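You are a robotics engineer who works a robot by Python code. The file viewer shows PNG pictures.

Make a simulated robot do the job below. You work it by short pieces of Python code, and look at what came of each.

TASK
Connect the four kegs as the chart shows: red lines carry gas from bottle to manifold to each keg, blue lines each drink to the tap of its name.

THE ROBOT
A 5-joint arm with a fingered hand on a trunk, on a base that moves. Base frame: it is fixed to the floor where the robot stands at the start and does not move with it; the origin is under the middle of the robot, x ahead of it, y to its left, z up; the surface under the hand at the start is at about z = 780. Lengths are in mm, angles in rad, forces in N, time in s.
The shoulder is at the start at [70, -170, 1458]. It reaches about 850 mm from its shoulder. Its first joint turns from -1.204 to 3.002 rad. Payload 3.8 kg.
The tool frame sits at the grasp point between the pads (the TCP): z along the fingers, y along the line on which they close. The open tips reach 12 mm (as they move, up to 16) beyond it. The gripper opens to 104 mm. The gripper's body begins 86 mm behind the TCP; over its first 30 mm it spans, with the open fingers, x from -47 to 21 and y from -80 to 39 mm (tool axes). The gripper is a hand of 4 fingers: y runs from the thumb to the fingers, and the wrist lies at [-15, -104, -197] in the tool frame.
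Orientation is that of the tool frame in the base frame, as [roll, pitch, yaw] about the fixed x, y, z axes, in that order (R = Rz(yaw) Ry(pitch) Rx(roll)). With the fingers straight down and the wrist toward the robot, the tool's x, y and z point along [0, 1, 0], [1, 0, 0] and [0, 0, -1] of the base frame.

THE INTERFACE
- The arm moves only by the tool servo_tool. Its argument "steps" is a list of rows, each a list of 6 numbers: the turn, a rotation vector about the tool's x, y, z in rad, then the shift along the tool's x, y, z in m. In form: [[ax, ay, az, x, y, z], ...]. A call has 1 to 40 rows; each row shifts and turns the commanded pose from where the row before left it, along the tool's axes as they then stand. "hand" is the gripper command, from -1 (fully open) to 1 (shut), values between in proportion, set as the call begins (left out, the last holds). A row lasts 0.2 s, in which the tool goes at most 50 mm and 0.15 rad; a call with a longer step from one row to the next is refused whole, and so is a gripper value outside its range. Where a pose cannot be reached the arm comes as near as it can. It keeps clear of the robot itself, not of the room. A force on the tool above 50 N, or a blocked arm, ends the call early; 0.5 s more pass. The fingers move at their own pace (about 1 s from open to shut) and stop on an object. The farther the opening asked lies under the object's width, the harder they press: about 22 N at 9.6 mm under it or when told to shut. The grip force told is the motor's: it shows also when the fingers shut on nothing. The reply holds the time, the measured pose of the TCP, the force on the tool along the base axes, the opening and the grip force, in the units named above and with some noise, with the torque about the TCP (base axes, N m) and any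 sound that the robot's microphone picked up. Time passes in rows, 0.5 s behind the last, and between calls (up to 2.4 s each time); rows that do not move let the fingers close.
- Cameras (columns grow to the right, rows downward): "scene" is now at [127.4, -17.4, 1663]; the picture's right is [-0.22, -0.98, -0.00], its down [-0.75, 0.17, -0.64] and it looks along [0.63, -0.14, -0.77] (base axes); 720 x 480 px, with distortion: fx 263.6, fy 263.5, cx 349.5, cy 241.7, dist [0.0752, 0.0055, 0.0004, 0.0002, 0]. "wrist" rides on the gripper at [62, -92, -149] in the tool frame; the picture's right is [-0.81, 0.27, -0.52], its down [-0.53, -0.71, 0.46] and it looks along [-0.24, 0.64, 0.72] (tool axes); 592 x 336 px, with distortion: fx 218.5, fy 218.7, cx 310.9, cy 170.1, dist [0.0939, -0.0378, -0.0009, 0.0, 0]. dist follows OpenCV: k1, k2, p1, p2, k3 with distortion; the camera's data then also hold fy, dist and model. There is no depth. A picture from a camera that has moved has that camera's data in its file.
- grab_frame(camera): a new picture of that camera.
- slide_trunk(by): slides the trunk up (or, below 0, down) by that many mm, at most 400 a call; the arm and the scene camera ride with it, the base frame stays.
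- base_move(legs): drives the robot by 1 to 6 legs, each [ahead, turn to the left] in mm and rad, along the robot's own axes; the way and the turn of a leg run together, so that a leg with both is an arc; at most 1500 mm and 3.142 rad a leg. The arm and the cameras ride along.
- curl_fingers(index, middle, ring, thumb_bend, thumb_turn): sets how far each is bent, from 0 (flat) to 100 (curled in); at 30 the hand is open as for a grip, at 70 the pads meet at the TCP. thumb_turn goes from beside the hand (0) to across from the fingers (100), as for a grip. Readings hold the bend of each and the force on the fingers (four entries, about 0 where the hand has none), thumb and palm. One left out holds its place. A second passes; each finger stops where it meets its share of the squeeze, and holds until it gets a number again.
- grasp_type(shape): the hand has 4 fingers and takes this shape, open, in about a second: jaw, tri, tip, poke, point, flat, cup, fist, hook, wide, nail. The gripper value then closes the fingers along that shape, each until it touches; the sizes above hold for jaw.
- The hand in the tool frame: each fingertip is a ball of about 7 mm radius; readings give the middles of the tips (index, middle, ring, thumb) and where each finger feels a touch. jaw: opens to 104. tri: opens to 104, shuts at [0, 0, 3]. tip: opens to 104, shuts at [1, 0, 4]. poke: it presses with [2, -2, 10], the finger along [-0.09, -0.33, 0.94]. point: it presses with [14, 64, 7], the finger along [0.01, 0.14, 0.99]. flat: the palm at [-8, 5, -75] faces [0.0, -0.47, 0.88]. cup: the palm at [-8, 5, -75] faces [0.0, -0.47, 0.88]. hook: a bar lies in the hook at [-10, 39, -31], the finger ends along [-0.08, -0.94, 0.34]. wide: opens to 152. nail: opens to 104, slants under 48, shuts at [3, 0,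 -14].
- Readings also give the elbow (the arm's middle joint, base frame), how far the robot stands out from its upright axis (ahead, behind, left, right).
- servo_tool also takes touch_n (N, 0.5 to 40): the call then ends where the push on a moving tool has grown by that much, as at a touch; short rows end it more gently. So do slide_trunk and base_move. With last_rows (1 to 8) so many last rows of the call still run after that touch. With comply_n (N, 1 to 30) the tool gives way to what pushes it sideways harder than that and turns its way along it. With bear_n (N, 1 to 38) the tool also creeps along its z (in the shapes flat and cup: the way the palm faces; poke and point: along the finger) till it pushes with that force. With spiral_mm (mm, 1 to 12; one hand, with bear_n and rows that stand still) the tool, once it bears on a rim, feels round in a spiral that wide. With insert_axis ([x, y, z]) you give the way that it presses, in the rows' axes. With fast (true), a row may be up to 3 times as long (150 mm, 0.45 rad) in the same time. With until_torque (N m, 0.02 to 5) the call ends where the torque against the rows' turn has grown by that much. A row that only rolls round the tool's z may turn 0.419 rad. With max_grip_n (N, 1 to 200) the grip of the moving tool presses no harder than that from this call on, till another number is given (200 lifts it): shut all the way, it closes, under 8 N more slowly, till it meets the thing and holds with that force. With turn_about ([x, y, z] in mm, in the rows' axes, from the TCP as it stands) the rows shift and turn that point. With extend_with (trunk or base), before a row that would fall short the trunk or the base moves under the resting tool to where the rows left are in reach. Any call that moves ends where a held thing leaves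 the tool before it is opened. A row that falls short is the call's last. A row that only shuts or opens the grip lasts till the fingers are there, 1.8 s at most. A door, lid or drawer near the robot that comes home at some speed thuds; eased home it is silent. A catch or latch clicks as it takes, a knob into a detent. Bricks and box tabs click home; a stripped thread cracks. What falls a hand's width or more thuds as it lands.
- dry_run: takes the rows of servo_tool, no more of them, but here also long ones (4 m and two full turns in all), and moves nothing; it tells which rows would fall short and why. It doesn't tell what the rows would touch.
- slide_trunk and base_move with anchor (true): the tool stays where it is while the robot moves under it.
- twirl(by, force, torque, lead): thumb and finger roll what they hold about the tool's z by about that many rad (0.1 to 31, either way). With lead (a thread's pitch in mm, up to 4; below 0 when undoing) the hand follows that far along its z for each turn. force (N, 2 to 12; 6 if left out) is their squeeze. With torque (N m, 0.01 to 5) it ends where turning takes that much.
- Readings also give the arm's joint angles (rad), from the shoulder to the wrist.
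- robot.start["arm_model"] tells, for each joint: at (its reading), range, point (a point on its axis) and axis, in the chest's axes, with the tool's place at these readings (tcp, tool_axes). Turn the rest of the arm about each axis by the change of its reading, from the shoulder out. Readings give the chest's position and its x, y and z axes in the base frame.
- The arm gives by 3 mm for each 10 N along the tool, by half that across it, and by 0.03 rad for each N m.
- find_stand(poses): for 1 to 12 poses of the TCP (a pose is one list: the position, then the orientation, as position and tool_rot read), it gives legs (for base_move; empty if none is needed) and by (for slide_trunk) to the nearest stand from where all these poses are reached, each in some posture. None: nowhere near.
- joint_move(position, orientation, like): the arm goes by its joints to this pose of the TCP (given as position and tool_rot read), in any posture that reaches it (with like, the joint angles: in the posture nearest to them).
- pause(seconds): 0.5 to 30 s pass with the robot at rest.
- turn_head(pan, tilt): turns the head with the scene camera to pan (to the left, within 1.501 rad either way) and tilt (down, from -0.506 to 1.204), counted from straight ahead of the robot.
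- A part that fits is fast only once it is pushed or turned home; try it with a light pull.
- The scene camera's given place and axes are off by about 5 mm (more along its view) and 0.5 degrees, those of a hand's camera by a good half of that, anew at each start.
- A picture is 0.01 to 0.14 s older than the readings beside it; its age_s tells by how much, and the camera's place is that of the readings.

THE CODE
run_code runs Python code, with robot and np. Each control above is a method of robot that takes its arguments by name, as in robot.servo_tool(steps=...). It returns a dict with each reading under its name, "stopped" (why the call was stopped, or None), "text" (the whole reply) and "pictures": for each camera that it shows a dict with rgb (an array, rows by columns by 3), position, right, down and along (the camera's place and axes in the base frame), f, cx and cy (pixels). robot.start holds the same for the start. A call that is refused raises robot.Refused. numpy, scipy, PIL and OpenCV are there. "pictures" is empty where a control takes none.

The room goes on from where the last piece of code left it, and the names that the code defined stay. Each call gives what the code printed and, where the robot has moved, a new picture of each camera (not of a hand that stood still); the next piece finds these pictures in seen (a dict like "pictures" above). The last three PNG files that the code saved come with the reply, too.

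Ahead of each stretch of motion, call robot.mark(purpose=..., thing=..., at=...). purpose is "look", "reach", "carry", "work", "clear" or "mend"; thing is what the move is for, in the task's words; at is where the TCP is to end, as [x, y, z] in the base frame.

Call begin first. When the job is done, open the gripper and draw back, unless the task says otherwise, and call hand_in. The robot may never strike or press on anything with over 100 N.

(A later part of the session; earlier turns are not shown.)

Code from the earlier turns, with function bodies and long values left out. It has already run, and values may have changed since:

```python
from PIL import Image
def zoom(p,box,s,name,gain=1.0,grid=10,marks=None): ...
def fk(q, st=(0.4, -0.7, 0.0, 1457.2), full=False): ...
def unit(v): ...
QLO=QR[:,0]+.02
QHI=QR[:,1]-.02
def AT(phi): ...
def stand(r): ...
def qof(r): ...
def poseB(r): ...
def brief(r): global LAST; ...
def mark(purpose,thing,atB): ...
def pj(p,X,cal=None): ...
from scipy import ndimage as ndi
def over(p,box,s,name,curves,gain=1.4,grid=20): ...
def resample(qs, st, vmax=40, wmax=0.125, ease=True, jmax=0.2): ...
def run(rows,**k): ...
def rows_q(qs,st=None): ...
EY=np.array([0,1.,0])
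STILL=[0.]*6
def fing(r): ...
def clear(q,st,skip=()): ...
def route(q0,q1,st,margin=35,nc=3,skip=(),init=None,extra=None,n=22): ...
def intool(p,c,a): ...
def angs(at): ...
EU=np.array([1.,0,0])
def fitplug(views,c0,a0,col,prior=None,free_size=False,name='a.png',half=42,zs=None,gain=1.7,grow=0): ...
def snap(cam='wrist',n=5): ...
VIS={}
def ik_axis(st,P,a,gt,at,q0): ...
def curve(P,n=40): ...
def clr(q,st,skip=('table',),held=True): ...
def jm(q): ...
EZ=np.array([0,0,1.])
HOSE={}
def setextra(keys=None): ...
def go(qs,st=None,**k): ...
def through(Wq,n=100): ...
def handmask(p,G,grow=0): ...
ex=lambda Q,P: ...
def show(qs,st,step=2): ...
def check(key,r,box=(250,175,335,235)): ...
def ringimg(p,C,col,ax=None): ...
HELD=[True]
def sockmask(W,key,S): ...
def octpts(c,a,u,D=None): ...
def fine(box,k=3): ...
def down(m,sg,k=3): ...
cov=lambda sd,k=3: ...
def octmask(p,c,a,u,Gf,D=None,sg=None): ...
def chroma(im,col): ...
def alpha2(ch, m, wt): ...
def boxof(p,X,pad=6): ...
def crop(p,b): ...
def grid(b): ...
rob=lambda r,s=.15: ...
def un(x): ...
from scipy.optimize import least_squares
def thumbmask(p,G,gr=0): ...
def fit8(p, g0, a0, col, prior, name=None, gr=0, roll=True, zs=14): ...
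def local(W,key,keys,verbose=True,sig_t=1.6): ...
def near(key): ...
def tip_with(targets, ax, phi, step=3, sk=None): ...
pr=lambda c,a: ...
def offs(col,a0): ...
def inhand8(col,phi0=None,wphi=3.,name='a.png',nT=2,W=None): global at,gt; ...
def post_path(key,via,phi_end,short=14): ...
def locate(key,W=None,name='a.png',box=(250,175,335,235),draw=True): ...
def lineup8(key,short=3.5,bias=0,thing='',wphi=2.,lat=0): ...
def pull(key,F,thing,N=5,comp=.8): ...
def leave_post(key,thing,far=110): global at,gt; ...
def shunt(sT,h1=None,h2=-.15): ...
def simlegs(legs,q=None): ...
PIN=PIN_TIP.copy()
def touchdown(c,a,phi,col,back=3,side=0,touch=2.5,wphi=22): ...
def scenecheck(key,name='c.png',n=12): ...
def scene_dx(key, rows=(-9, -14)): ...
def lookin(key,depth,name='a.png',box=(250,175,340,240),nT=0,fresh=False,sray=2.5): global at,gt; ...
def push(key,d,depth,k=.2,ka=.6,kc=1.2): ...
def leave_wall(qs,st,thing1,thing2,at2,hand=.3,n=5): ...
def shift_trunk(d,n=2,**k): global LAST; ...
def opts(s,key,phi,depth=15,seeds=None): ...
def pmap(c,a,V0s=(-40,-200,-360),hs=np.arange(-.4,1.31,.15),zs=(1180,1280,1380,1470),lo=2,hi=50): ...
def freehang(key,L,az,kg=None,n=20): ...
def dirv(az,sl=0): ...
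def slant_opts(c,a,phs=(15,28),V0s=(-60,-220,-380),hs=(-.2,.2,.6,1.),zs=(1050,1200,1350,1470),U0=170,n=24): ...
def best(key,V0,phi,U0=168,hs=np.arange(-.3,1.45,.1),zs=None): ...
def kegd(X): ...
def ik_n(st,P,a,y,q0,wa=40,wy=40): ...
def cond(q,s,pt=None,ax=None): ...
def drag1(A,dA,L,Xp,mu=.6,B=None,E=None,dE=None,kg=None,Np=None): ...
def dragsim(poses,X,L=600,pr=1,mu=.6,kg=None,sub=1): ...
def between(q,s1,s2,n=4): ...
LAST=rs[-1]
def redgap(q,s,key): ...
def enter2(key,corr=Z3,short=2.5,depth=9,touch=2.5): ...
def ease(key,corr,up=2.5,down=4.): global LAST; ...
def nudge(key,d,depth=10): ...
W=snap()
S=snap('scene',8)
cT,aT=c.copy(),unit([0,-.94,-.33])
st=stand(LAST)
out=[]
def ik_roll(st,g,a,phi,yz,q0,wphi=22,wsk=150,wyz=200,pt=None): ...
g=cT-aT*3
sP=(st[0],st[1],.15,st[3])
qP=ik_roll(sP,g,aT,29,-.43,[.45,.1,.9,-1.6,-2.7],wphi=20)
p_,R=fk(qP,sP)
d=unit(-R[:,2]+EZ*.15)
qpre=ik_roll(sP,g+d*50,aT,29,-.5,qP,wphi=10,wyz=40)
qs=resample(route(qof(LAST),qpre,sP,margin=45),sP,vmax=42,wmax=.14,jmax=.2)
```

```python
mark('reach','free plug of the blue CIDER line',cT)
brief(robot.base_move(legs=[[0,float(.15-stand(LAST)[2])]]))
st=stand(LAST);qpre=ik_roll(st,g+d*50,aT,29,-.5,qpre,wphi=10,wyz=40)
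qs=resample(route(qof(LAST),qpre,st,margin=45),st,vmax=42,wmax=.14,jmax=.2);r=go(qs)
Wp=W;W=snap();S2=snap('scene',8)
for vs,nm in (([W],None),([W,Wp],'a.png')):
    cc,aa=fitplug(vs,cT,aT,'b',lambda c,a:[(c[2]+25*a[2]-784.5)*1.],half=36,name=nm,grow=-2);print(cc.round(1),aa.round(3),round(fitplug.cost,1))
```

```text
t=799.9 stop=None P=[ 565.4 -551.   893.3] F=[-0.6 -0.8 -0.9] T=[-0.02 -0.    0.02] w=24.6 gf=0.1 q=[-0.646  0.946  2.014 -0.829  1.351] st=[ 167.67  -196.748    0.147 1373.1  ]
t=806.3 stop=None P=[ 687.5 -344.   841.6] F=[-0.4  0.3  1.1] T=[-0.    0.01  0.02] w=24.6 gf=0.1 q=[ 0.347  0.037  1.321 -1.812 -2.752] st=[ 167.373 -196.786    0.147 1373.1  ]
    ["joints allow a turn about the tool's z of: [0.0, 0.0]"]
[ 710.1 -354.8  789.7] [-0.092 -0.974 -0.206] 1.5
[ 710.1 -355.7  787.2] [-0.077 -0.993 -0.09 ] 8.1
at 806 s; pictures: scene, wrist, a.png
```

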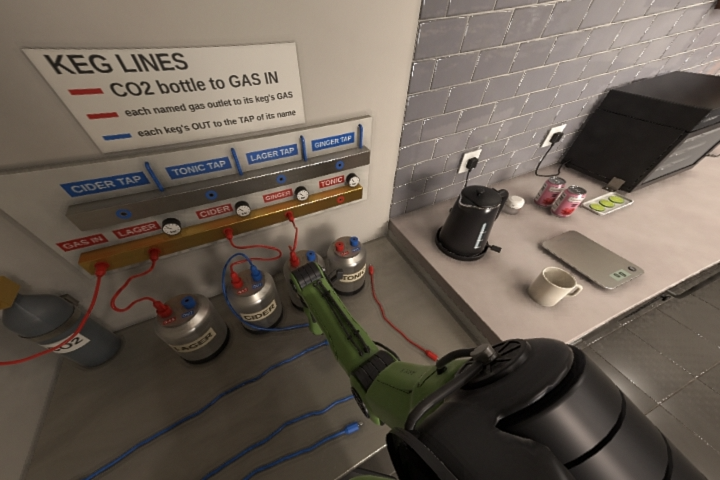

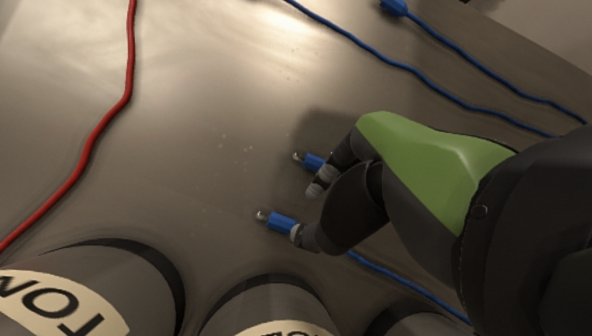

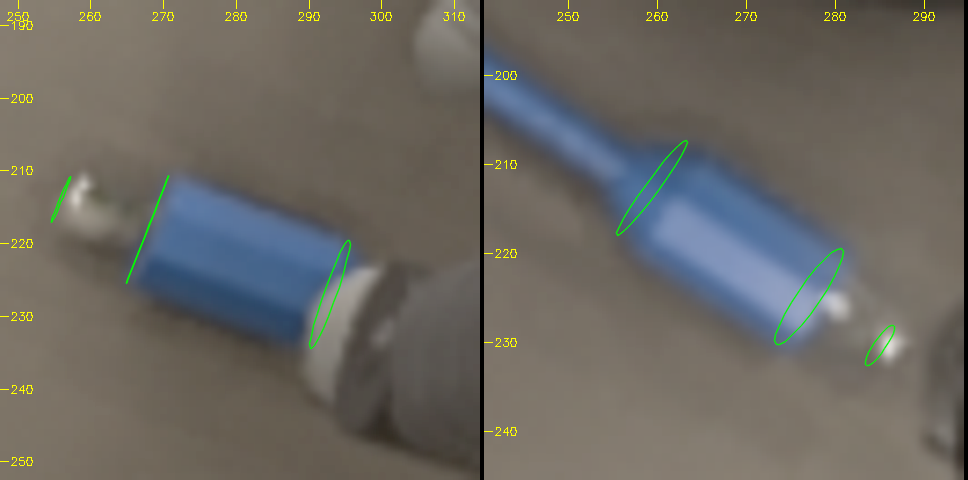

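```python
st=stand(LAST)
for U in (540,580):
  for V in (-270,-320):
    for az in (-90,-105):
        a_=dirv(az);best_=[]
        for z in (1373,1420,1470):
            for h in (0,.08,.15,.22,.3):
                s=(st[0],st[1],h,z);q=ik_roll(s,np.array([U,V,790.]),a_,14,0,[.4,0,.7,-1.7,-2.8],wphi=15);p_,R=fk(q,s);t=R.T@a_;ph=np.degrees(np.arctan2(t[2],t[0]));err=np.linalg.norm(p_+R@PIN-[U,V,790])
                if err<1 and abs(t[1])<.06 and abs(R[2,1])<.06 and clr(q,s)[0]>12: best_.append((round(ph),h,z,q.round(2).tolist(),round(R[2,1],2),round(np.degrees(t[1])),clr(q,s)[:2]))
        print(U,V,az,sorted(best_)[:3])
```

```text
540 -270 -90 [(0, 0.08, 1420, [0.36, -0.13, 0.85, -1.85, -2.94], np.float64(0.01), -2, (41, 'self')), (3, 0.15, 1420, [0.32, -0.09, 0.91, -1.88, -2.91], np.float64(0.0), 0, (44, 'self')), (4, 0.15, 1470, [0.56, -0.09, 0.28, -1.49, -2.89], np.float64(0.0), 0, (51, 'self'))]
540 -270 -105 [(5, 0, 1420, [0.44, -0.18, 0.7, -1.78, -2.72], np.float64(0.0), 0, (36, 'self')), (10, 0.08, 1420, [0.42, -0.14, 0.72, -1.81, -2.64], np.float64(0.0), 0, (41, 'self')), (15, 0.15, 1420, [0.42, -0.11, 0.71, -1.82, -2.56], np.float64(-0.0), 0, (45, 'self'))]
540 -320 -90 [(4, 0.08, 1420, [0.34, -0.06, 0.89, -1.88, -2.94], np.float64(0.0), -3, (52, 'self')), (4, 0.08, 1470, [0.65, -0.06, 0.09, -1.39, -2.94], np.float64(-0.0), -3, (59, 'self')), (6, 0.15, 1420, [0.3, -0.02, 0.96, -1.91, -2.94], np.float64(0.0), 0, (57, 'self'))]
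540 -320 -105 [(8, 0, 1420, [0.42, -0.11, 0.74, -1.82, -2.76], np.float64(0.0), 0, (45, 'self')), (13, 0.08, 1420, [0.41, -0.07, 0.76, -1.84, -2.67], np.float64(0.0), 0, (50, 'self')), (18, 0.15, 1420, [0.4, -0.04, 0.75, -1.86, -2.6], np.float64(-0.0), 0, (55, 'self'))]
580 -270 -90 [(1, 0.08, 1420, [0.59, -0.12, 0.44, -1.68, -2.94], np.float64(0.0), -1, (48, 'self')), (4, 0.15, 1420, [0.52, -0.08, 0.58, -1.75, -2.9], np.float64(0.0), 0, (51, 'self')), (8, 0.22, 1420, [0.48, -0.05, 0.65, -1.79, -2.84], np.float64(0.0), 0, (48, 'kegC'))]
580 -270 -105 [(6, 0, 1373, [0.53, -0.19, 0.72, -1.9, -2.69], np.float64(0.0), 0, (37, 'self')), (11, 0.08, 1373, [0.51, -0.14, 0.75, -1.93, -2.62], np.float64(0.0), 0, (42, 'kegC')), (16, 0.15, 1373, [0.52, -0.1, 0.74, -1.95, -2.55], np.float64(0.0), 0, (31, 'kegC'))]
580 -320 -90 [(4, 0.08, 1420, [0.55, -0.05, 0.53, -1.73, -2.94], np.float64(0.0), -3, (38, 'kegG')), (6, 0.15, 1420, [0.48, -0.01, 0.67, -1.8, -2.94], np.float64(0.0), 0, (42, 'kegG')), (10, 0.22, 1420, [0.44, 0.02, 0.72, -1.83, -2.88], np.float64(0.0), 0, (43, 'kegG'))]
580 -320 -105 [(8, 0, 1373, [0.51, -0.11, 0.77, -1.94, -2.74], np.float64(0.0), 0, (32, 'kegG'))]
at 806 s; pictures: none, as the robot has not moved
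```

```python
cT,aT=np.array([710.2,-355.2,788.8]),unit([-.085,-.985,-.14])
def roll_to(c,a,phi,yz,backs,fwd=3,ymid=-.5,wphi=20,q=None):
    st=stand(LAST);pm,Rm=poseB(LAST);pf,Rf=fk(qof(LAST),st);off=(pf+Rf@PIN)-(pm+Rm@PIN);q=qof(LAST) if q is None else q;qs=[q];n_=np.array([-np.sin(np.radians(phi)),0,np.cos(np.radians(phi))])
    for b in backs: qs.append(ik_roll(st,c-a*fwd+off,a,phi,yz,qs[-1],wphi=wphi,pt=PIN+n_*b+EY*(ymid+.5)))
    return np.array(qs)
qs=roll_to(cT,aT,29,-.42,[32,17,4])
for q in qs: R=fk(q,st)[1];print(q.round(2),angs(R.T@aT),R[:,1].round(2),clr(q,st),redgap(q,st,'kGo'))
assert min(clr(q,st)[0] for q in qs)>5
r=go(resample(through(qs[:3]),st,vmax=14,wmax=.08))
W=snap();cc,aa=fitplug([W],cT,aT,'b',lambda c,a:[(c[2]-788.8)*2.,(a[2]+.14)*30],half=36,name='a.png',grow=-2);g_,a_=intool(W,cc,aa);print(cc.round(1),aa.round(3),g_.round(1),angs(a_),round(fitplug.cost,1))
```

```text
[ 0.35  0.04  1.32 -1.81 -2.75] phi 16.0 skew -1.7 [-0.85  0.17 -0.5 ] (28, 'x2', 9) (np.float64(88.2), 9)
[ 0.44  0.06  1.08 -1.77 -2.8 ] phi 17.4 skew -0.1 [-0.9   0.14 -0.42] (27, 'x2', 9) (np.float64(57.4), 9)
[ 0.48  0.06  0.98 -1.7  -2.8 ] phi 16.9 skew -0.2 [-0.9   0.14 -0.42] (18, 'x3', 20) (np.float64(50.5), 9)
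[ 0.51  0.05  0.89 -1.64 -2.8 ] phi 16.6 skew -0.2 [-0.9   0.14 -0.42] (8, 'kegG', 10) (np.float64(44.9), 9)
t=807.8 stop=None P=[ 700.  -356.7  805.3] F=[ 0.2 -0.2  0. ] T=[-0.02 -0.03  0.03] w=24.6 gf=0.0 q=[ 0.478  0.056  0.984 -1.703 -2.801] st=[ 167.571 -196.76     0.147 1373.1  ]
    ["joints allow a turn about the tool's z of: [0.0, 0.0]"]
[ 710.8 -356.   788.8] [-0.103 -0.985 -0.139] [-5.7 -0.2 19.2] phi 16.5 skew 0.8 2.0
at 808 s; pictures: scene, wrist, a.png
```

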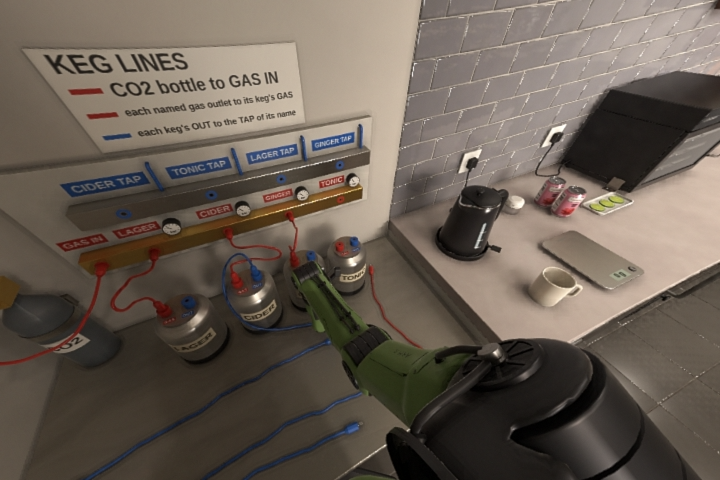

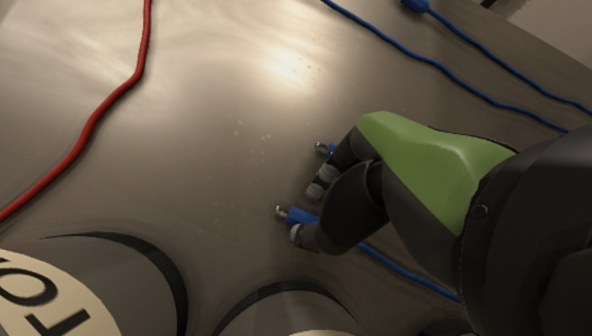

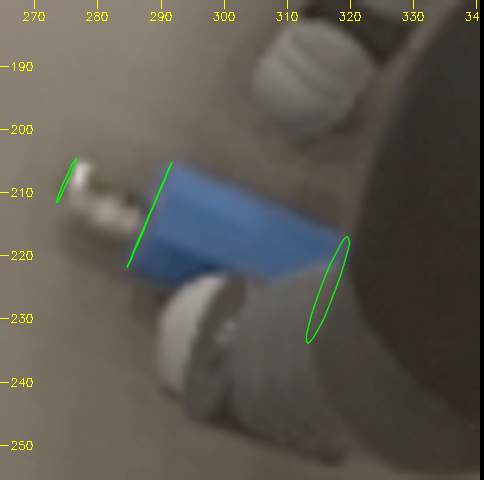

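```python
cT,aT=cc.copy(),aa.copy()
qs=roll_to(cT,aT,17,-.41,np.arange(13,-1,-2.4),fwd=2);print(clr(qs[-1],st))
r=run(rows_q(qs),touch_n=2.5);fing(r);P,R=poseB(LAST);print((P+R@PIN).round(1))
W=snap();cc,aa=fitplug([W],cT,aT,'b',lambda c,a:[(c[2]-788.8)*2.,(a[2]+.14)*30],half=36,name='a.png',grow=-2);g_,a_=intool(W,cc,aa);print(cc.round(1),aa.round(3),g_.round(1),angs(a_),round(fitplug.cost,1))
```

```text
(3, 'kegG', 10)
t=809.4 stop=stopped in row 6: the force on the tool changed by as much as was asked; the commanded pose now lies on the row's line, as far along as the tool got P=[ 707.7 -352.6  799.2] F=[ 0.5 -0.   1.3] T=[0.01 0.02 0.02] w=24.6 gf=0.1 q=[ 0.524  0.051  0.881 -1.656 -2.786] st=[ 166.693 -197.78     0.147 1372.6  ]
    ['touch: [[2.8, 19.7, 11.8], -, -, -]', "joints allow a turn about the tool's z of: [0.0, 0.0]", "stopped in row 6: the force on the tool changed by as much as was asked; the commanded pose now lies on the row's line, as far along as the tool got"]
   tips [[-0.2, 19.4, 4.0], [-7.5, -3.9, -46.5], [-25.3, -6.5, -54.8], [0.2, -20.7, 3.0]] forces [0.7, 0.1, 0.0, 0.0, 0.0, 0.0] bend [61.0, 93.0, 95.0, 61.0, 100.0]
[ 709.3 -353.7  796.5]
[ 709.4 -355.4  788.8] [-0.109 -0.985 -0.137] [ 0.2  1.7 10.8] phi 16.5 skew 0.3 1.9
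at 809 s; pictures: scene, wrist, a.png
```

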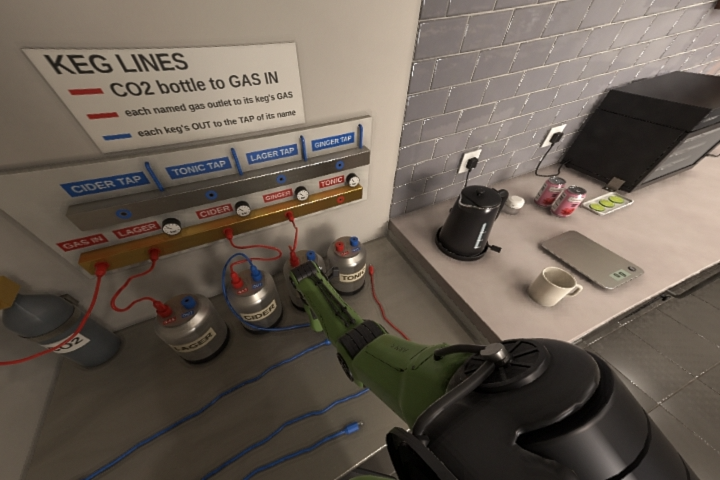

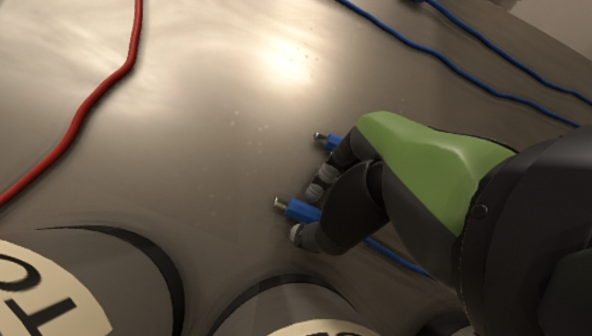

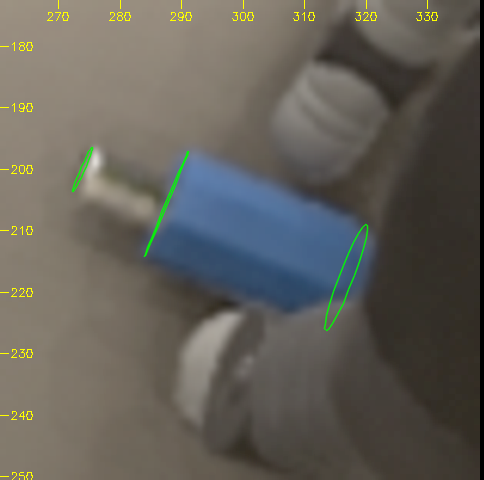

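```python
r=run([STILL]*3,hand=.67);fing(r)
P,R=poseB(LAST);t=P+R@PIN;st=stand(LAST);pf,Rf=fk(qof(LAST),st);t=pf+Rf@PIN;qs=[qof(LAST)]
for dz in (1.5,3,4.5): qs.append(ik_roll(st,t-EZ*dz-EU*dz*.4,aT,16.5,-.40,qs[-1],wphi=20))
r=run(rows_q(qs),touch_n=2.5);fing(r);P,R=poseB(LAST);print((P+R@PIN).round(1))
W=snap();cc,aa=fitplug([W],cT,aT,'b',lambda c,a:[(c[2]-788.8)*2.,(a[2]+.14)*30],half=36,name='a.png',grow=-2);g_,a_=intool(W,cc,aa);print(cc.round(1),aa.round(3),g_.round(1),angs(a_),round(fitplug.cost,1))
```

```text
t=811.0 stop=stopped in row 3: the held thing left the tool; the commanded pose is now the measured one P=[ 707.5 -353.4  799.7] F=[-0.1  0.4  0.1] T=[ 0.01  0.02 -0.01] w=17.7 gf=0.0 q=[ 0.522  0.052  0.885 -1.658 -2.787] st=[ 167.016 -197.94     0.147 1372.6  ]
    ['mean force: [-0.56, 0.05, 1.34]', "joints allow a turn about the tool's z of: [0.0, 0.0]", 'stopped in row 3: the held thing left the tool; the commanded pose is now the measured one']
   tips [[-0.2, 15.7, 3.7], [-8.7, -4.3, -48.7], [-25.3, -6.5, -54.8], [-0.3, -19.5, 4.3]] forces [0.0, 0.0, 0.0, 0.0, 0.1, 0.0] bend [63.0, 94.0, 95.0, 64.0, 100.0]
t=812.6 stop=stopped in row 3: the force on the tool changed by as much as was asked; the commanded pose now lies on the row's line, as far along as the tool got P=[ 706.2 -353.8  796.9] F=[1.1 0.2 2.6] T=[-0.02 -0.   -0.01] w=16.3 gf=0.1 q=[ 0.529  0.052  0.864 -1.651 -2.787] st=[ 166.594 -197.792    0.147 1372.6  ]
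    ['touch: [[3.5, 16.3, 12.3], -, -, -]', "joints allow a turn about the tool's z of: [0.0, 0.0]", "stopped in row 3: the force on the tool changed by as much as was asked; the commanded pose now lies on the row's line, as far along as the tool got"]
   tips [[0.9, 13.6, 3.5], [-9.2, -4.3, -47.0], [-25.3, -6.5, -54.8], [-0.5, -17.0, 3.2]] forces [2.0, 0.1, 0.0, 0.0, 0.0, 0.0] bend [64.0, 93.0, 95.0, 64.0, 100.0]
[ 707.8 -354.9  794.2]
[ 712.  -352.5  788.8] [-0.102 -0.985 -0.14 ] [-3.6 -1.   9.5] phi 17.0 skew 0.1 3.9
at 813 s; pictures: scene, wrist, a.png
```

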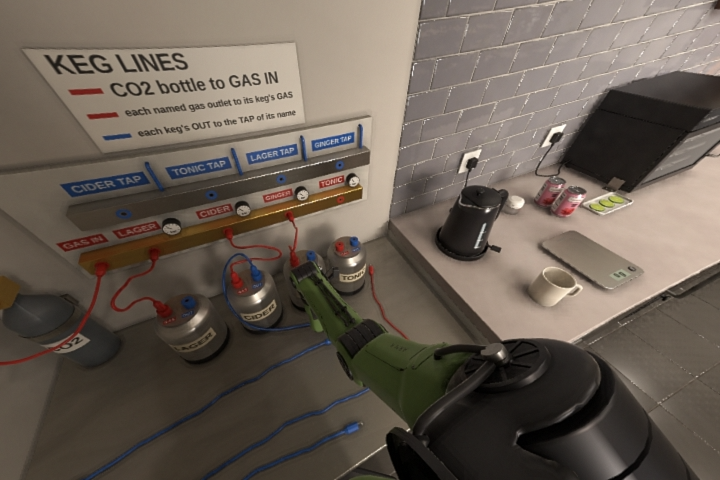

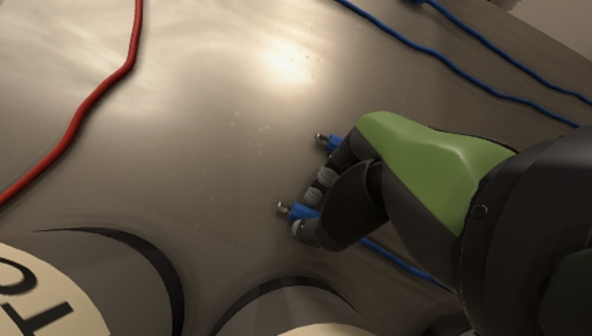

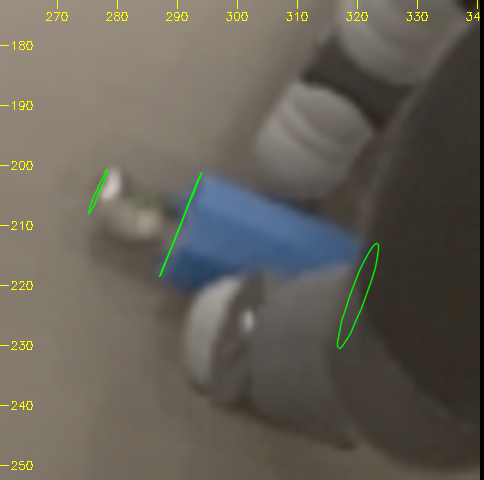

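```python
r=run([STILL]*4,hand=1);fing(r);HELD[0]=True
gt,at=g_.copy(),a_.copy();inhand8('b',17,3.);print(VIS['T'])
```

```text
t=814.3 stop=None P=[ 706.  -353.8  797.1] F=[-0.  -0.5  2.4] T=[-0.   -0.05 -0.02] w=4.0 gf=21.9 q=[ 0.529  0.052  0.867 -1.651 -2.787] st=[ 166.495 -197.805    0.147 1372.6  ]
    ['mean force: [-0.19, 0.03, 2.32]', 'touch: [[0.3, 5.0, 4.3], -, -, [-0.1, -6.6, 4.5]]', "joints allow a turn about the tool's z of: [0.0, 0.0]"]
   tips [[0.6, 8.0, 3.5], [-8.5, -2.7, -56.4], [-24.4, -4.6, -64.5], [0.1, -12.4, 3.5]] forces [19.1, 0.1, 0.0, 0.0, 21.4, 0.1] bend [68.0, 99.0, 100.0, 67.0, 100.0]
   in hand [-4.5 -1.5 11.8] phi 11.0 skew -0.3 offset 9.3 ym -1.5 cost 22.3 tip px [276.9 204.8] 19.2 [0.6, 8.0, 3.5] [0.1, -12.4, 3.5]
[array([1.  , 5.05, 4.85]), None, None, array([ 0.35, -7.45,  5.5 ])]
at 815 s; pictures: scene, wrist, a.png
```

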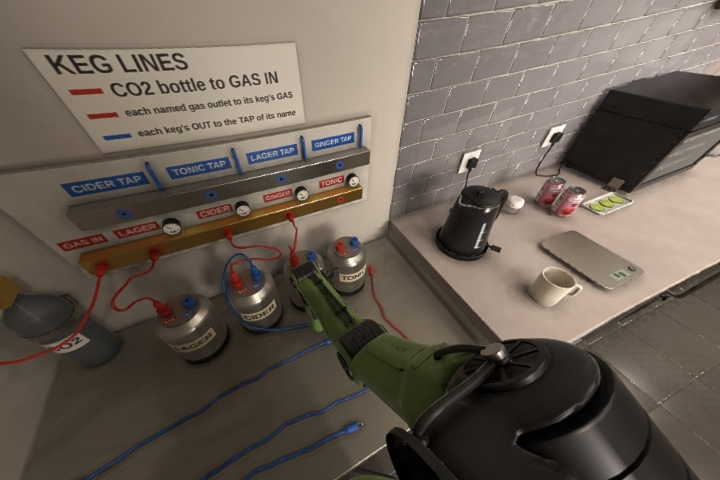

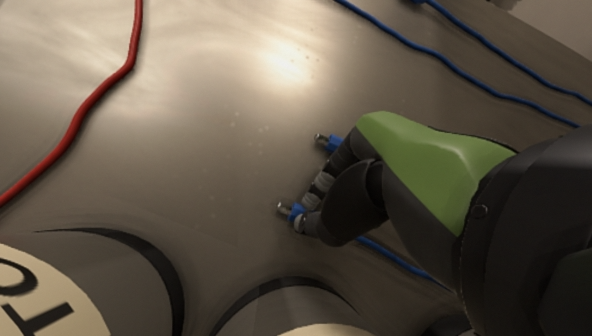

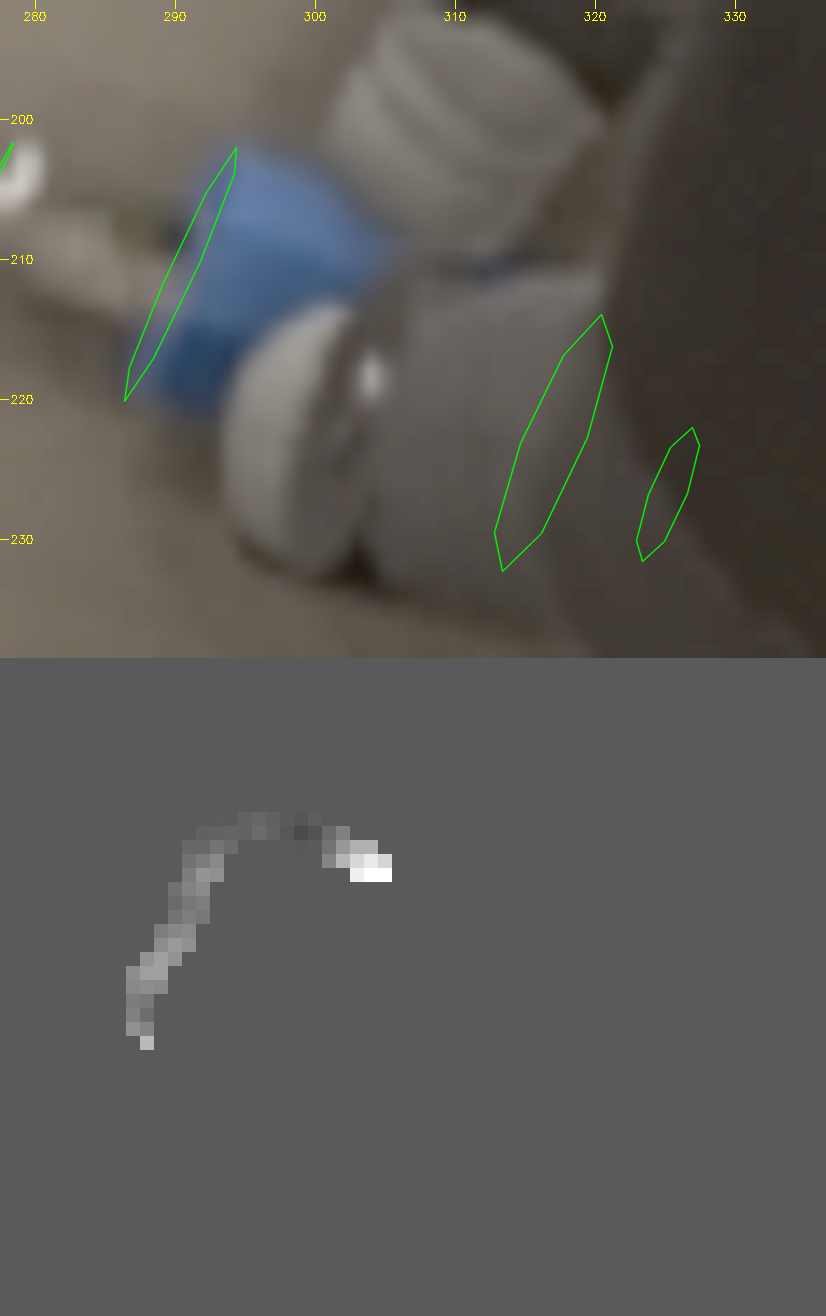

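```python
mark('mend','free plug of the blue CIDER line: bring it nearer to seat it deeper in the pinch',(560,-295,795))
r=robot.slide_trunk(by=float(1412-stand(LAST)[3]));brief(r);fing(r)
W=snap(n=3);over(W,(250,175,335,235),10,'a.png',[],1.9,10);
```

```text
t=816.3 stop=the held thing left the tool; the commanded pose is now the measured one P=[ 705.8 -352.9  815. ] F=[-0.8  0.4  0.3] T=[-0.03  0.02  0.02] w=0.0 gf=21.2 q=[ 0.525  0.051  0.869 -1.653 -2.787] st=[ 168.105 -196.995    0.147 1391.7  ]
    ['stopped: the held thing left the tool; the commanded pose is now the measured one']
   tips [[1.6, 4.8, 3.9], [-7.7, -4.6, -48.6], [-25.3, -7.7, -56.4], [-0.7, -5.3, 2.3]] forces [0.0, 0.0, 0.0, 0.0, 0.0, 0.0] bend [70.0, 93.0, 96.0, 70.0, 100.0]
at 816 s; pictures: scene, wrist, a.png
```

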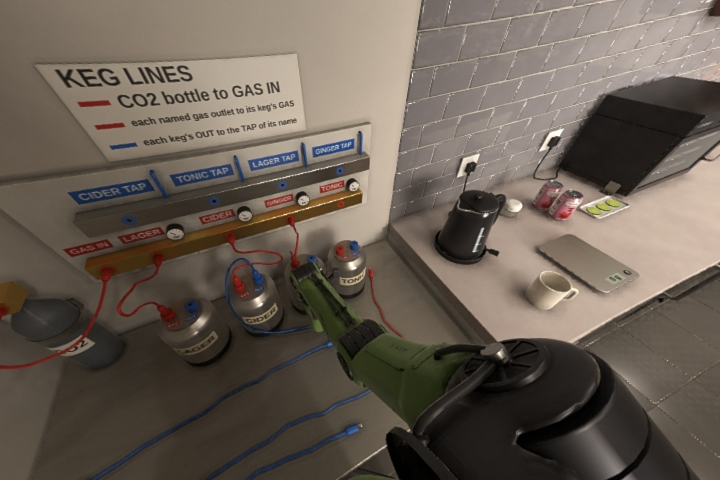

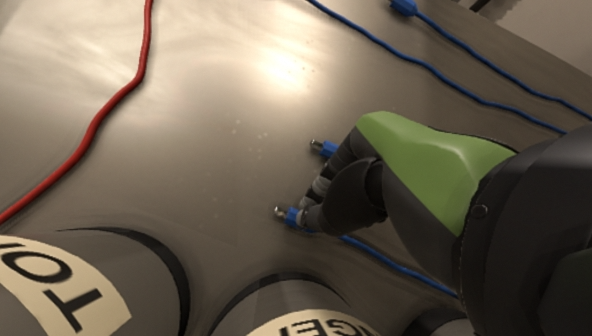

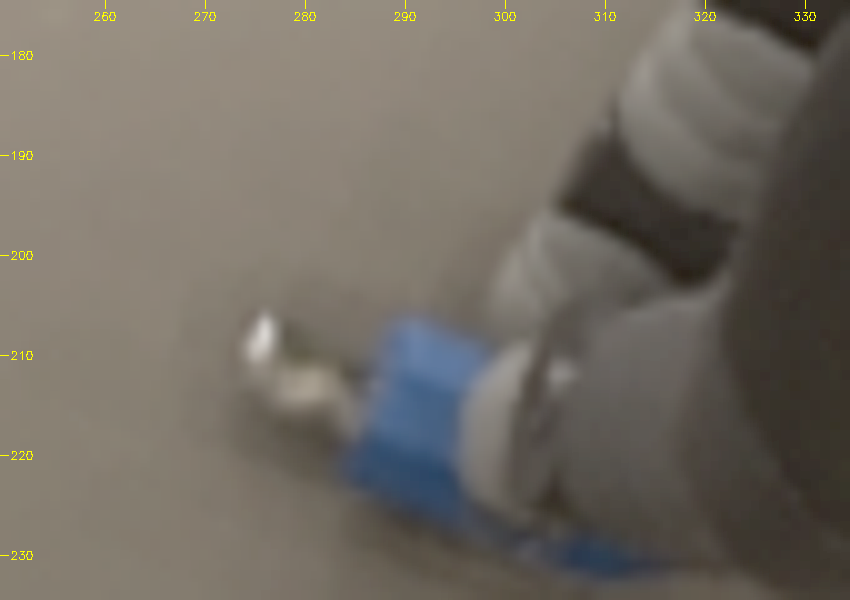

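```python
HELD[0]=False;Wn=snap(n=6)
def ridge(p,P3,col='b',half=7):
    # for each predicted 3D point: the nearest colour ridge across the curve
    al=ndi.gaussian_filter(chroma(p['rgb'].astype(float),col),.7);uv=pj(p,P3);t=np.gradient(uv,axis=0);t/=np.linalg.norm(t,axis=1)[:,None];n=np.c_[-t[:,1],t[:,0]];out=[];s=np.arange(-half,half+.1,.25)
    H,Wd=al.shape
    for u,nn in zip(uv,n):
        X=u+s[:,None]*nn
        if X.min()<1 or X[:,0].max()>Wd-2 or X[:,1].max()>H-2: out.append(None);continue
        v=ndi.map_coordinates(al,[X[:,1],X[:,0]],order=1);v=v-np.percentile(v,15);m=v.max()
        if m<ridge.thr: out.append(None);continue
        w=np.maximum(0,v-m*.5);out.append((u+nn*(w@s)/w.sum(),nn))
    return out
ch=chroma(Wn['rgb'].astype(float),'b'); print(np.percentile(ch,[5,50,95,99.5]))
Image.fromarray(zoom(Wn,(250,160,480,336),5,None,1.6,20)).save('a.png')
```

```text
[-23.05  -9.7    0.35  40.45]
at 816 s; pictures: a.png
```

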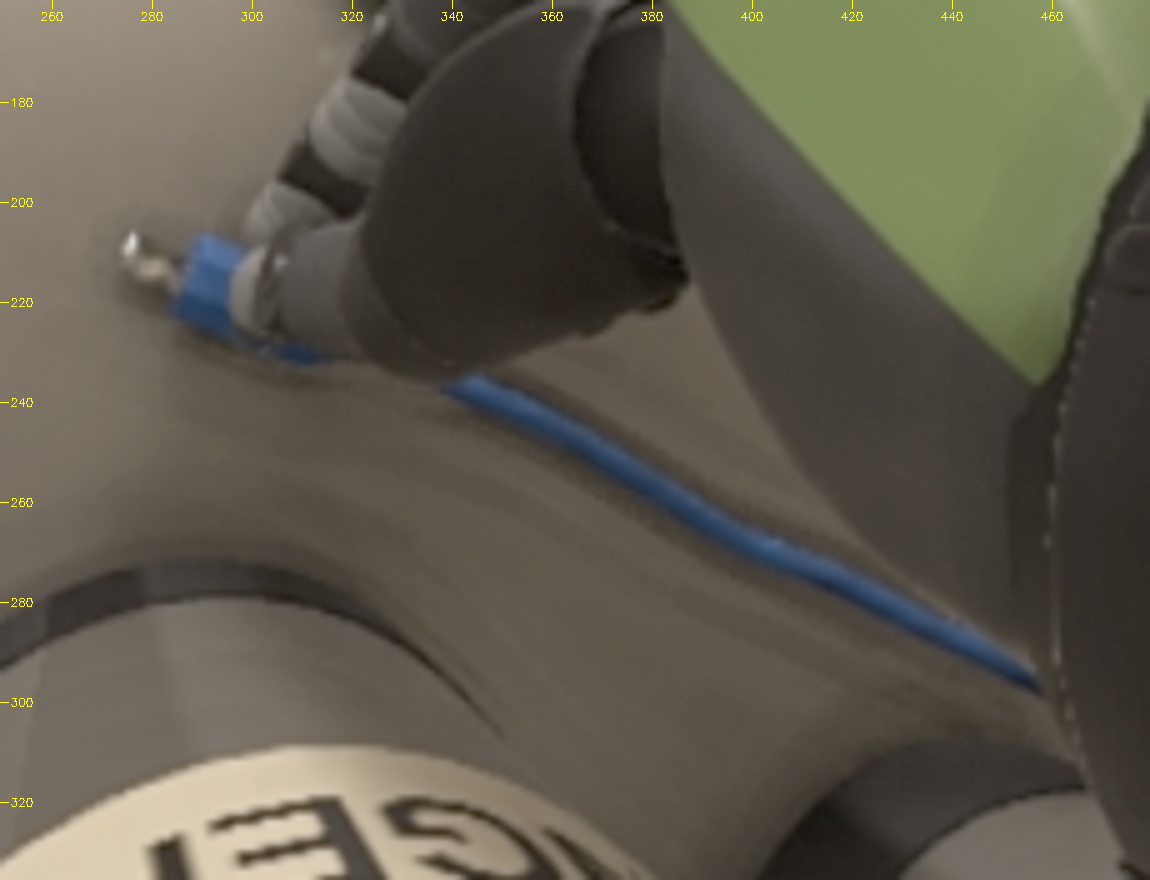

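```python
from scipy.interpolate import CubicSpline
ridge.thr=12
def hosefit(views,C,col='b',it=4,half=(9,6,4,3),name=None):
    C=np.array(C,float);C0=C.copy();s=np.arange(len(C));ss=np.linspace(0,len(C)-1,40)
    for k in range(it):
        P3=CubicSpline(s,C)(ss);obs=[ridge(p,P3,col,half[k] if p['rgb'].shape[1]<700 else min(half[k],4)) for p in views]
        def f(x):
            Cc=x.reshape(-1,3);P3=CubicSpline(s,Cc)(ss);r=[(Cc-C0).ravel()*.02,np.diff(Cc,3,axis=0).ravel()*.1]
            for p,ob in zip(views,obs):
                uv=pj(p,P3);hm=handmask(p,uv[None],2)[0] if p['rgb'].shape[1]<700 else np.zeros(len(uv));r.append([(u-o[0])@o[1] for u,o,h in zip(uv,ob,hm) if o is not None])
            return np.concatenate(r)
        C=least_squares(f,C.ravel(),loss='soft_l1').x.reshape(-1,3)
    return CubicSpline(s,C)(ss),C
X,C=hosefit([Wn,Wp,S],[(711,-337,791),(716,-290,797),(722,-245,808),(732,-200,828),(746,-160,860)])
print(C.round(1))
ims=[over(Wn,(270,180,480,320),3.5,None,[X],1.6,50),over(Wp,(100,60,310,240),490/180,None,[X],1.6,50)];Image.fromarray(np.hstack([i[:490] for i in ims])).save('a.png');over(S,(315,280,415,335),9,'b.png',[X],1.6,20);
```

```text
[[ 715.6 -315.9  787.9]
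 [ 722.2 -283.9  785.7]
 [ 730.8 -251.1  787.9]
 [ 736.8 -214.5  797.2]
 [ 747.6 -172.4  813.4]]
at 816 s; pictures: a.png, b.png
```

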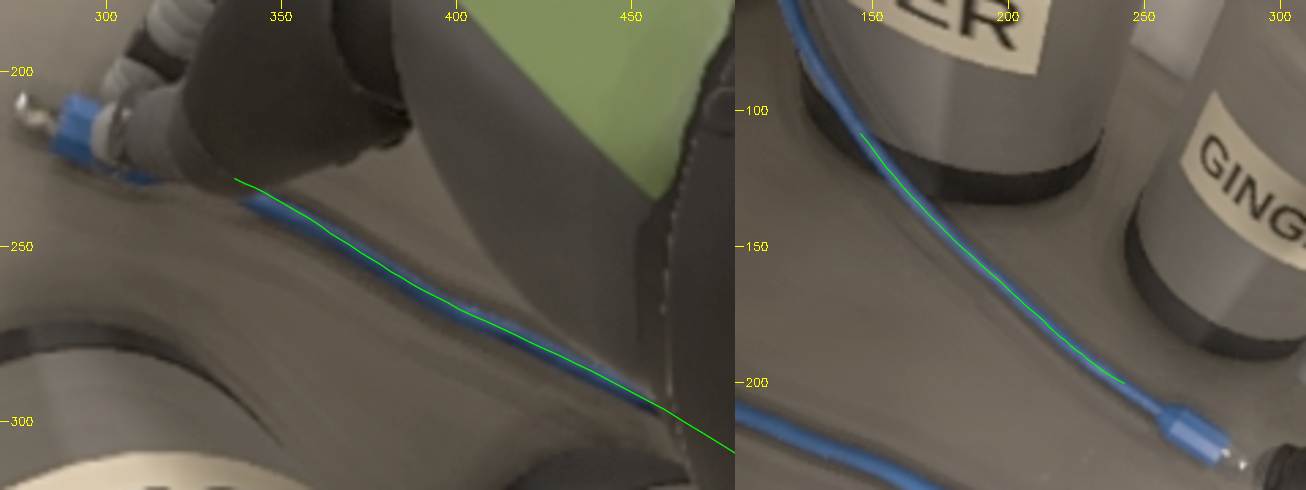

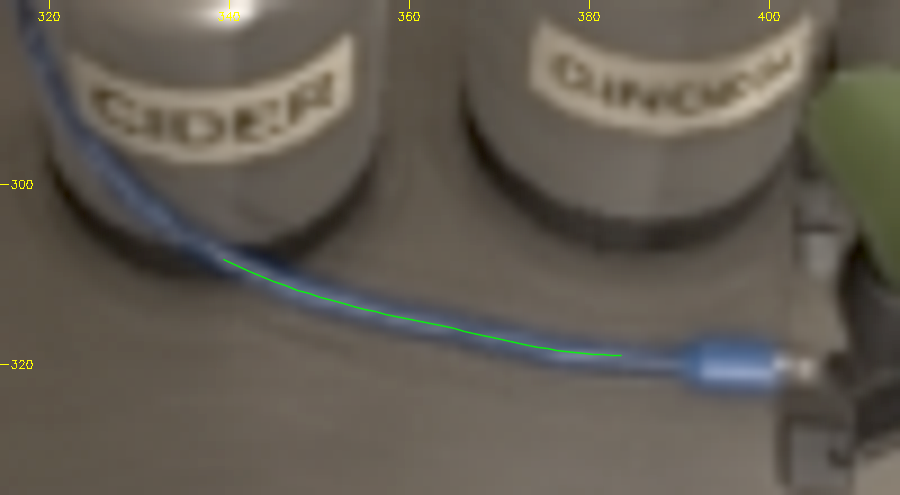

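```python
st=stand(LAST);setextra(['R5','R2','R3'])
for U in (690,675,660,640):
    for az in (-96,-105):
        a_=dirv(az);res=[]
        for z in (1300,1330,1360,1392):
            for h in (.0,.147,.3):
                s=(st[0],st[1],h,z)
                for yz in (0,-.1,-.15,-.2,-.25,-.3,-.35):
                    q=ik_roll(s,np.array([U,-350,791.]),a_,14,yz,[.6,0,.7,-1.7,-2.8],wphi=10);p_,R=fk(q,s);t=R.T@a_;err=np.linalg.norm(p_+R@PIN-[U,-350,791])
                    if err<1 and abs(t[1])<.06 and clr(q,s)[0]>4 and q[2]>.25: res.append((round(-R[2,1],2),h,z,round(np.degrees(np.arctan2(t[2],t[0]))),q.round(2).tolist(),clr(q,s)));break
        print(U,az,sorted(res)[:2],[r_ for r_ in sorted(res) if r_[1]==.147][:1])
```

```text
690 -96 [(np.float64(0.3), 0.0, 1300, 2, [0.58, -0.06, 1.03, -1.95, -2.94], (6, 'kegG', 10)), (np.float64(0.3), 0.0, 1330, 2, [0.6, -0.06, 0.89, -1.83, -2.94], (6, 'kegG', 10))] [(np.float64(0.3), 0.147, 1392, 8, [0.59, 0.04, 0.65, -1.61, -2.86], (5, 'kegG', 10))]
690 -105 [(np.float64(0.35), 0.0, 1300, 2, [0.54, -0.06, 1.1, -1.92, -2.82], (13, 'kegG', 10)), (np.float64(0.35), 0.0, 1330, 2, [0.55, -0.06, 0.97, -1.81, -2.82], (13, 'kegG', 10))] [(np.float64(0.35), 0.147, 1330, 11, [0.5, 0.04, 1.03, -1.87, -2.66], (6, 'kegG', 10))]
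675 -96 [(np.float64(0.24), 0.0, 1392, 3, [0.75, -0.05, 0.35, -1.5, -2.94], (9, 'kegG', 10)), (np.float64(0.25), 0.0, 1330, 2, [0.58, -0.06, 0.91, -1.88, -2.94], (10, 'kegG', 10))] [(np.float64(0.25), 0.147, 1330, 9, [0.5, 0.05, 1.03, -1.95, -2.85], (8, 'kegG', 10))]
675 -105 [(np.float64(0.25), 0.0, 1330, 5, [0.6, -0.06, 0.87, -1.87, -2.8], (6, 'kegG', 10)), (np.float64(0.25), 0.0, 1360, 5, [0.65, -0.06, 0.68, -1.72, -2.79], (6, 'kegG', 10))] [(np.float64(0.3), 0.147, 1330, 13, [0.5, 0.04, 1.03, -1.92, -2.66], (9, 'kegG', 10))]
660 -96 [(np.float64(0.15), 0.0, 1330, 3, [0.62, -0.06, 0.81, -1.93, -2.94], (5, 'kegG', 10)), (np.float64(0.15), 0.0, 1360, 3, [0.68, -0.06, 0.59, -1.77, -2.94], (5, 'kegG', 10))] [(np.float64(0.2), 0.147, 1360, 10, [0.51, 0.04, 0.89, -1.87, -2.85], (10, 'kegG', 25))]
660 -105 [(np.float64(0.2), 0.0, 1330, 6, [0.59, -0.06, 0.88, -1.92, -2.79], (10, 'kegG', 10)), (np.float64(0.2), 0.0, 1360, 6, [0.63, -0.06, 0.68, -1.77, -2.79], (10, 'kegG', 10))] [(np.float64(0.25), 0.147, 1360, 14, [0.52, 0.03, 0.88, -1.85, -2.65], (10, 'kegG', 25))]
640 -96 [(np.float64(0.1), 0.0, 1360, 4, [0.63, -0.06, 0.67, -1.85, -2.94], (10, 'kegG', 9)), (np.float64(0.15), 0.0, 1392, 3, [0.65, -0.05, 0.53, -1.67, -2.94], (21, 'kegG', 9))] [(np.float64(0.15), 0.147, 1360, 10, [0.48, 0.04, 0.93, -1.93, -2.84], (15, 'kegG', 25))]
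640 -105 [(np.float64(0.15), 0.0, 1360, 7, [0.59, -0.06, 0.74, -1.84, -2.78], (16, 'kegG', 25)), (np.float64(0.15), 0.0, 1392, 8, [0.71, -0.06, 0.39, -1.61, -2.77], (15, 'kegG', 25))] [(np.float64(0.2), 0.147, 1360, 15, [0.49, 0.03, 0.92, -1.91, -2.64], (15, 'kegG', 25))]
at 816 s; pictures: none, as the robot has not moved
```

```python
mark('mend','free plug of the blue CIDER line: slide it nearer',(709,-354,795))
r=run([STILL]*3,hand=.62)
W=snap();cc,aa=fitplug([W],cT,aT,'b',lambda c,a:[(c[2]-788.2)*2.,(a[2]+.05)*30],half=36,name='a.png',grow=-2);g_,a_=intool(W,cc,aa);print(cc.round(1),aa.round(3),g_.round(1),angs(a_),round(fitplug.cost,1))
cT,aT=cc.copy(),aa.copy()
qs=roll_to(cT,aT,12,-.41,[16,11,8.5,6,3.5,1],fwd=1.5,ymid=.5)
for q in qs: R=fk(q,stand(LAST))[1];print(q.round(2),angs(R.T@aT),R[:,1].round(2),clr(q,stand(LAST)))
r=run(rows_q(qs),touch_n=2.5);fing(r);P,R=poseB(LAST);print((P+R@PIN).round(1))
W=snap();cc,aa=fitplug([W],cT,aT,'b',lambda c,a:[(c[2]-788.2)*2.,(a[2]+.05)*30],half=36,name='b.png',grow=-2);g_,a_=intool(W,cc,aa);print(cc.round(1),aa.round(3),g_.round(1),angs(a_),round(fitplug.cost,1))
```

```text
t=817.9 stop=None P=[ 705.8 -354.1  816.5] F=[ 0.3 -0.5  0.4] T=[ 0.02 -0.01  0.  ] w=17.9 gf=0.0 q=[ 0.529  0.052  0.862 -1.648 -2.787] st=[ 167.548 -197.368    0.147 1392.5  ]
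    ['mean force: [0.12, 0.03, -0.08]', "joints allow a turn about the tool's z of: [0.0, 0.0]"]
[ 715.7 -353.4  788.2] [-0.086 -0.995 -0.05 ] [-7.7  4.5 28.8] phi 12.6 skew -3.0 0.9
[ 0.53  0.05  0.86 -1.65 -2.79] phi 12.7 skew -3.1 [-0.9   0.15 -0.4 ] (14, 'kegG', 11)
[ 0.53  0.05  0.82 -1.6  -2.86] phi 10.1 skew -0.0 [-0.91  0.1  -0.41] (13, 'kegG', 10)
[ 0.55  0.05  0.77 -1.56 -2.86] phi 10.0 skew -0.0 [-0.91  0.1  -0.41] (9, 'kegG', 10)
[ 0.56  0.05  0.75 -1.55 -2.86] phi 10.0 skew -0.0 [-0.91  0.1  -0.41] (6, 'kegG', 10)
[ 0.57  0.05  0.72 -1.53 -2.86] phi 9.9 skew -0.0 [-0.91  0.1  -0.41] (4, 'kegG', 10)
[ 0.58  0.05  0.69 -1.52 -2.86] phi 9.9 skew -0.0 [-0.91  0.1  -0.41] (2, 'kegG', 10)
[ 0.59  0.05  0.66 -1.5  -2.86] phi 9.9 skew -0.0 [-0.91  0.1  -0.41] (0, 'kegG', 10)
t=819.8 stop=stopped in row 5: the force on the tool changed by as much as was asked; the commanded pose now lies on the row's line, as far along as the tool got P=[ 711.6 -351.   797.2] F=[0.1 1.1 1.2] T=[-0.02  0.03 -0.02] w=17.8 gf=0.0 q=[ 0.567  0.052  0.731 -1.545 -2.861] st=[ 167.126 -197.22     0.147 1392.5  ]
    ['touch: [[3.1, 16.8, 12.4], -, -, -]', "joints allow a turn about the tool's z of: [0.0, 0.0]", "stopped in row 5: the force on the tool changed by as much as was asked; the commanded pose now lies on the row's line, as far along as the tool got"]
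   tips [[-0.1, 15.9, 3.4], [-7.7, -4.6, -48.6], [-25.3, -7.7, -56.4], [0.7, -17.3, 2.4]] forces [0.7, 0.0, 0.0, 0.0, 0.0, 0.1] bend [63.0, 93.0, 95.0, 64.0, 100.0]
[ 713.3 -351.9  794.4]
[ 716.5 -351.4  788.2] [-0.086 -0.995 -0.048] [-1.4  1.3 10.4] phi 9.7 skew 0.2 1.5
at 820 s; pictures: scene, wrist, a.png, b.png
```

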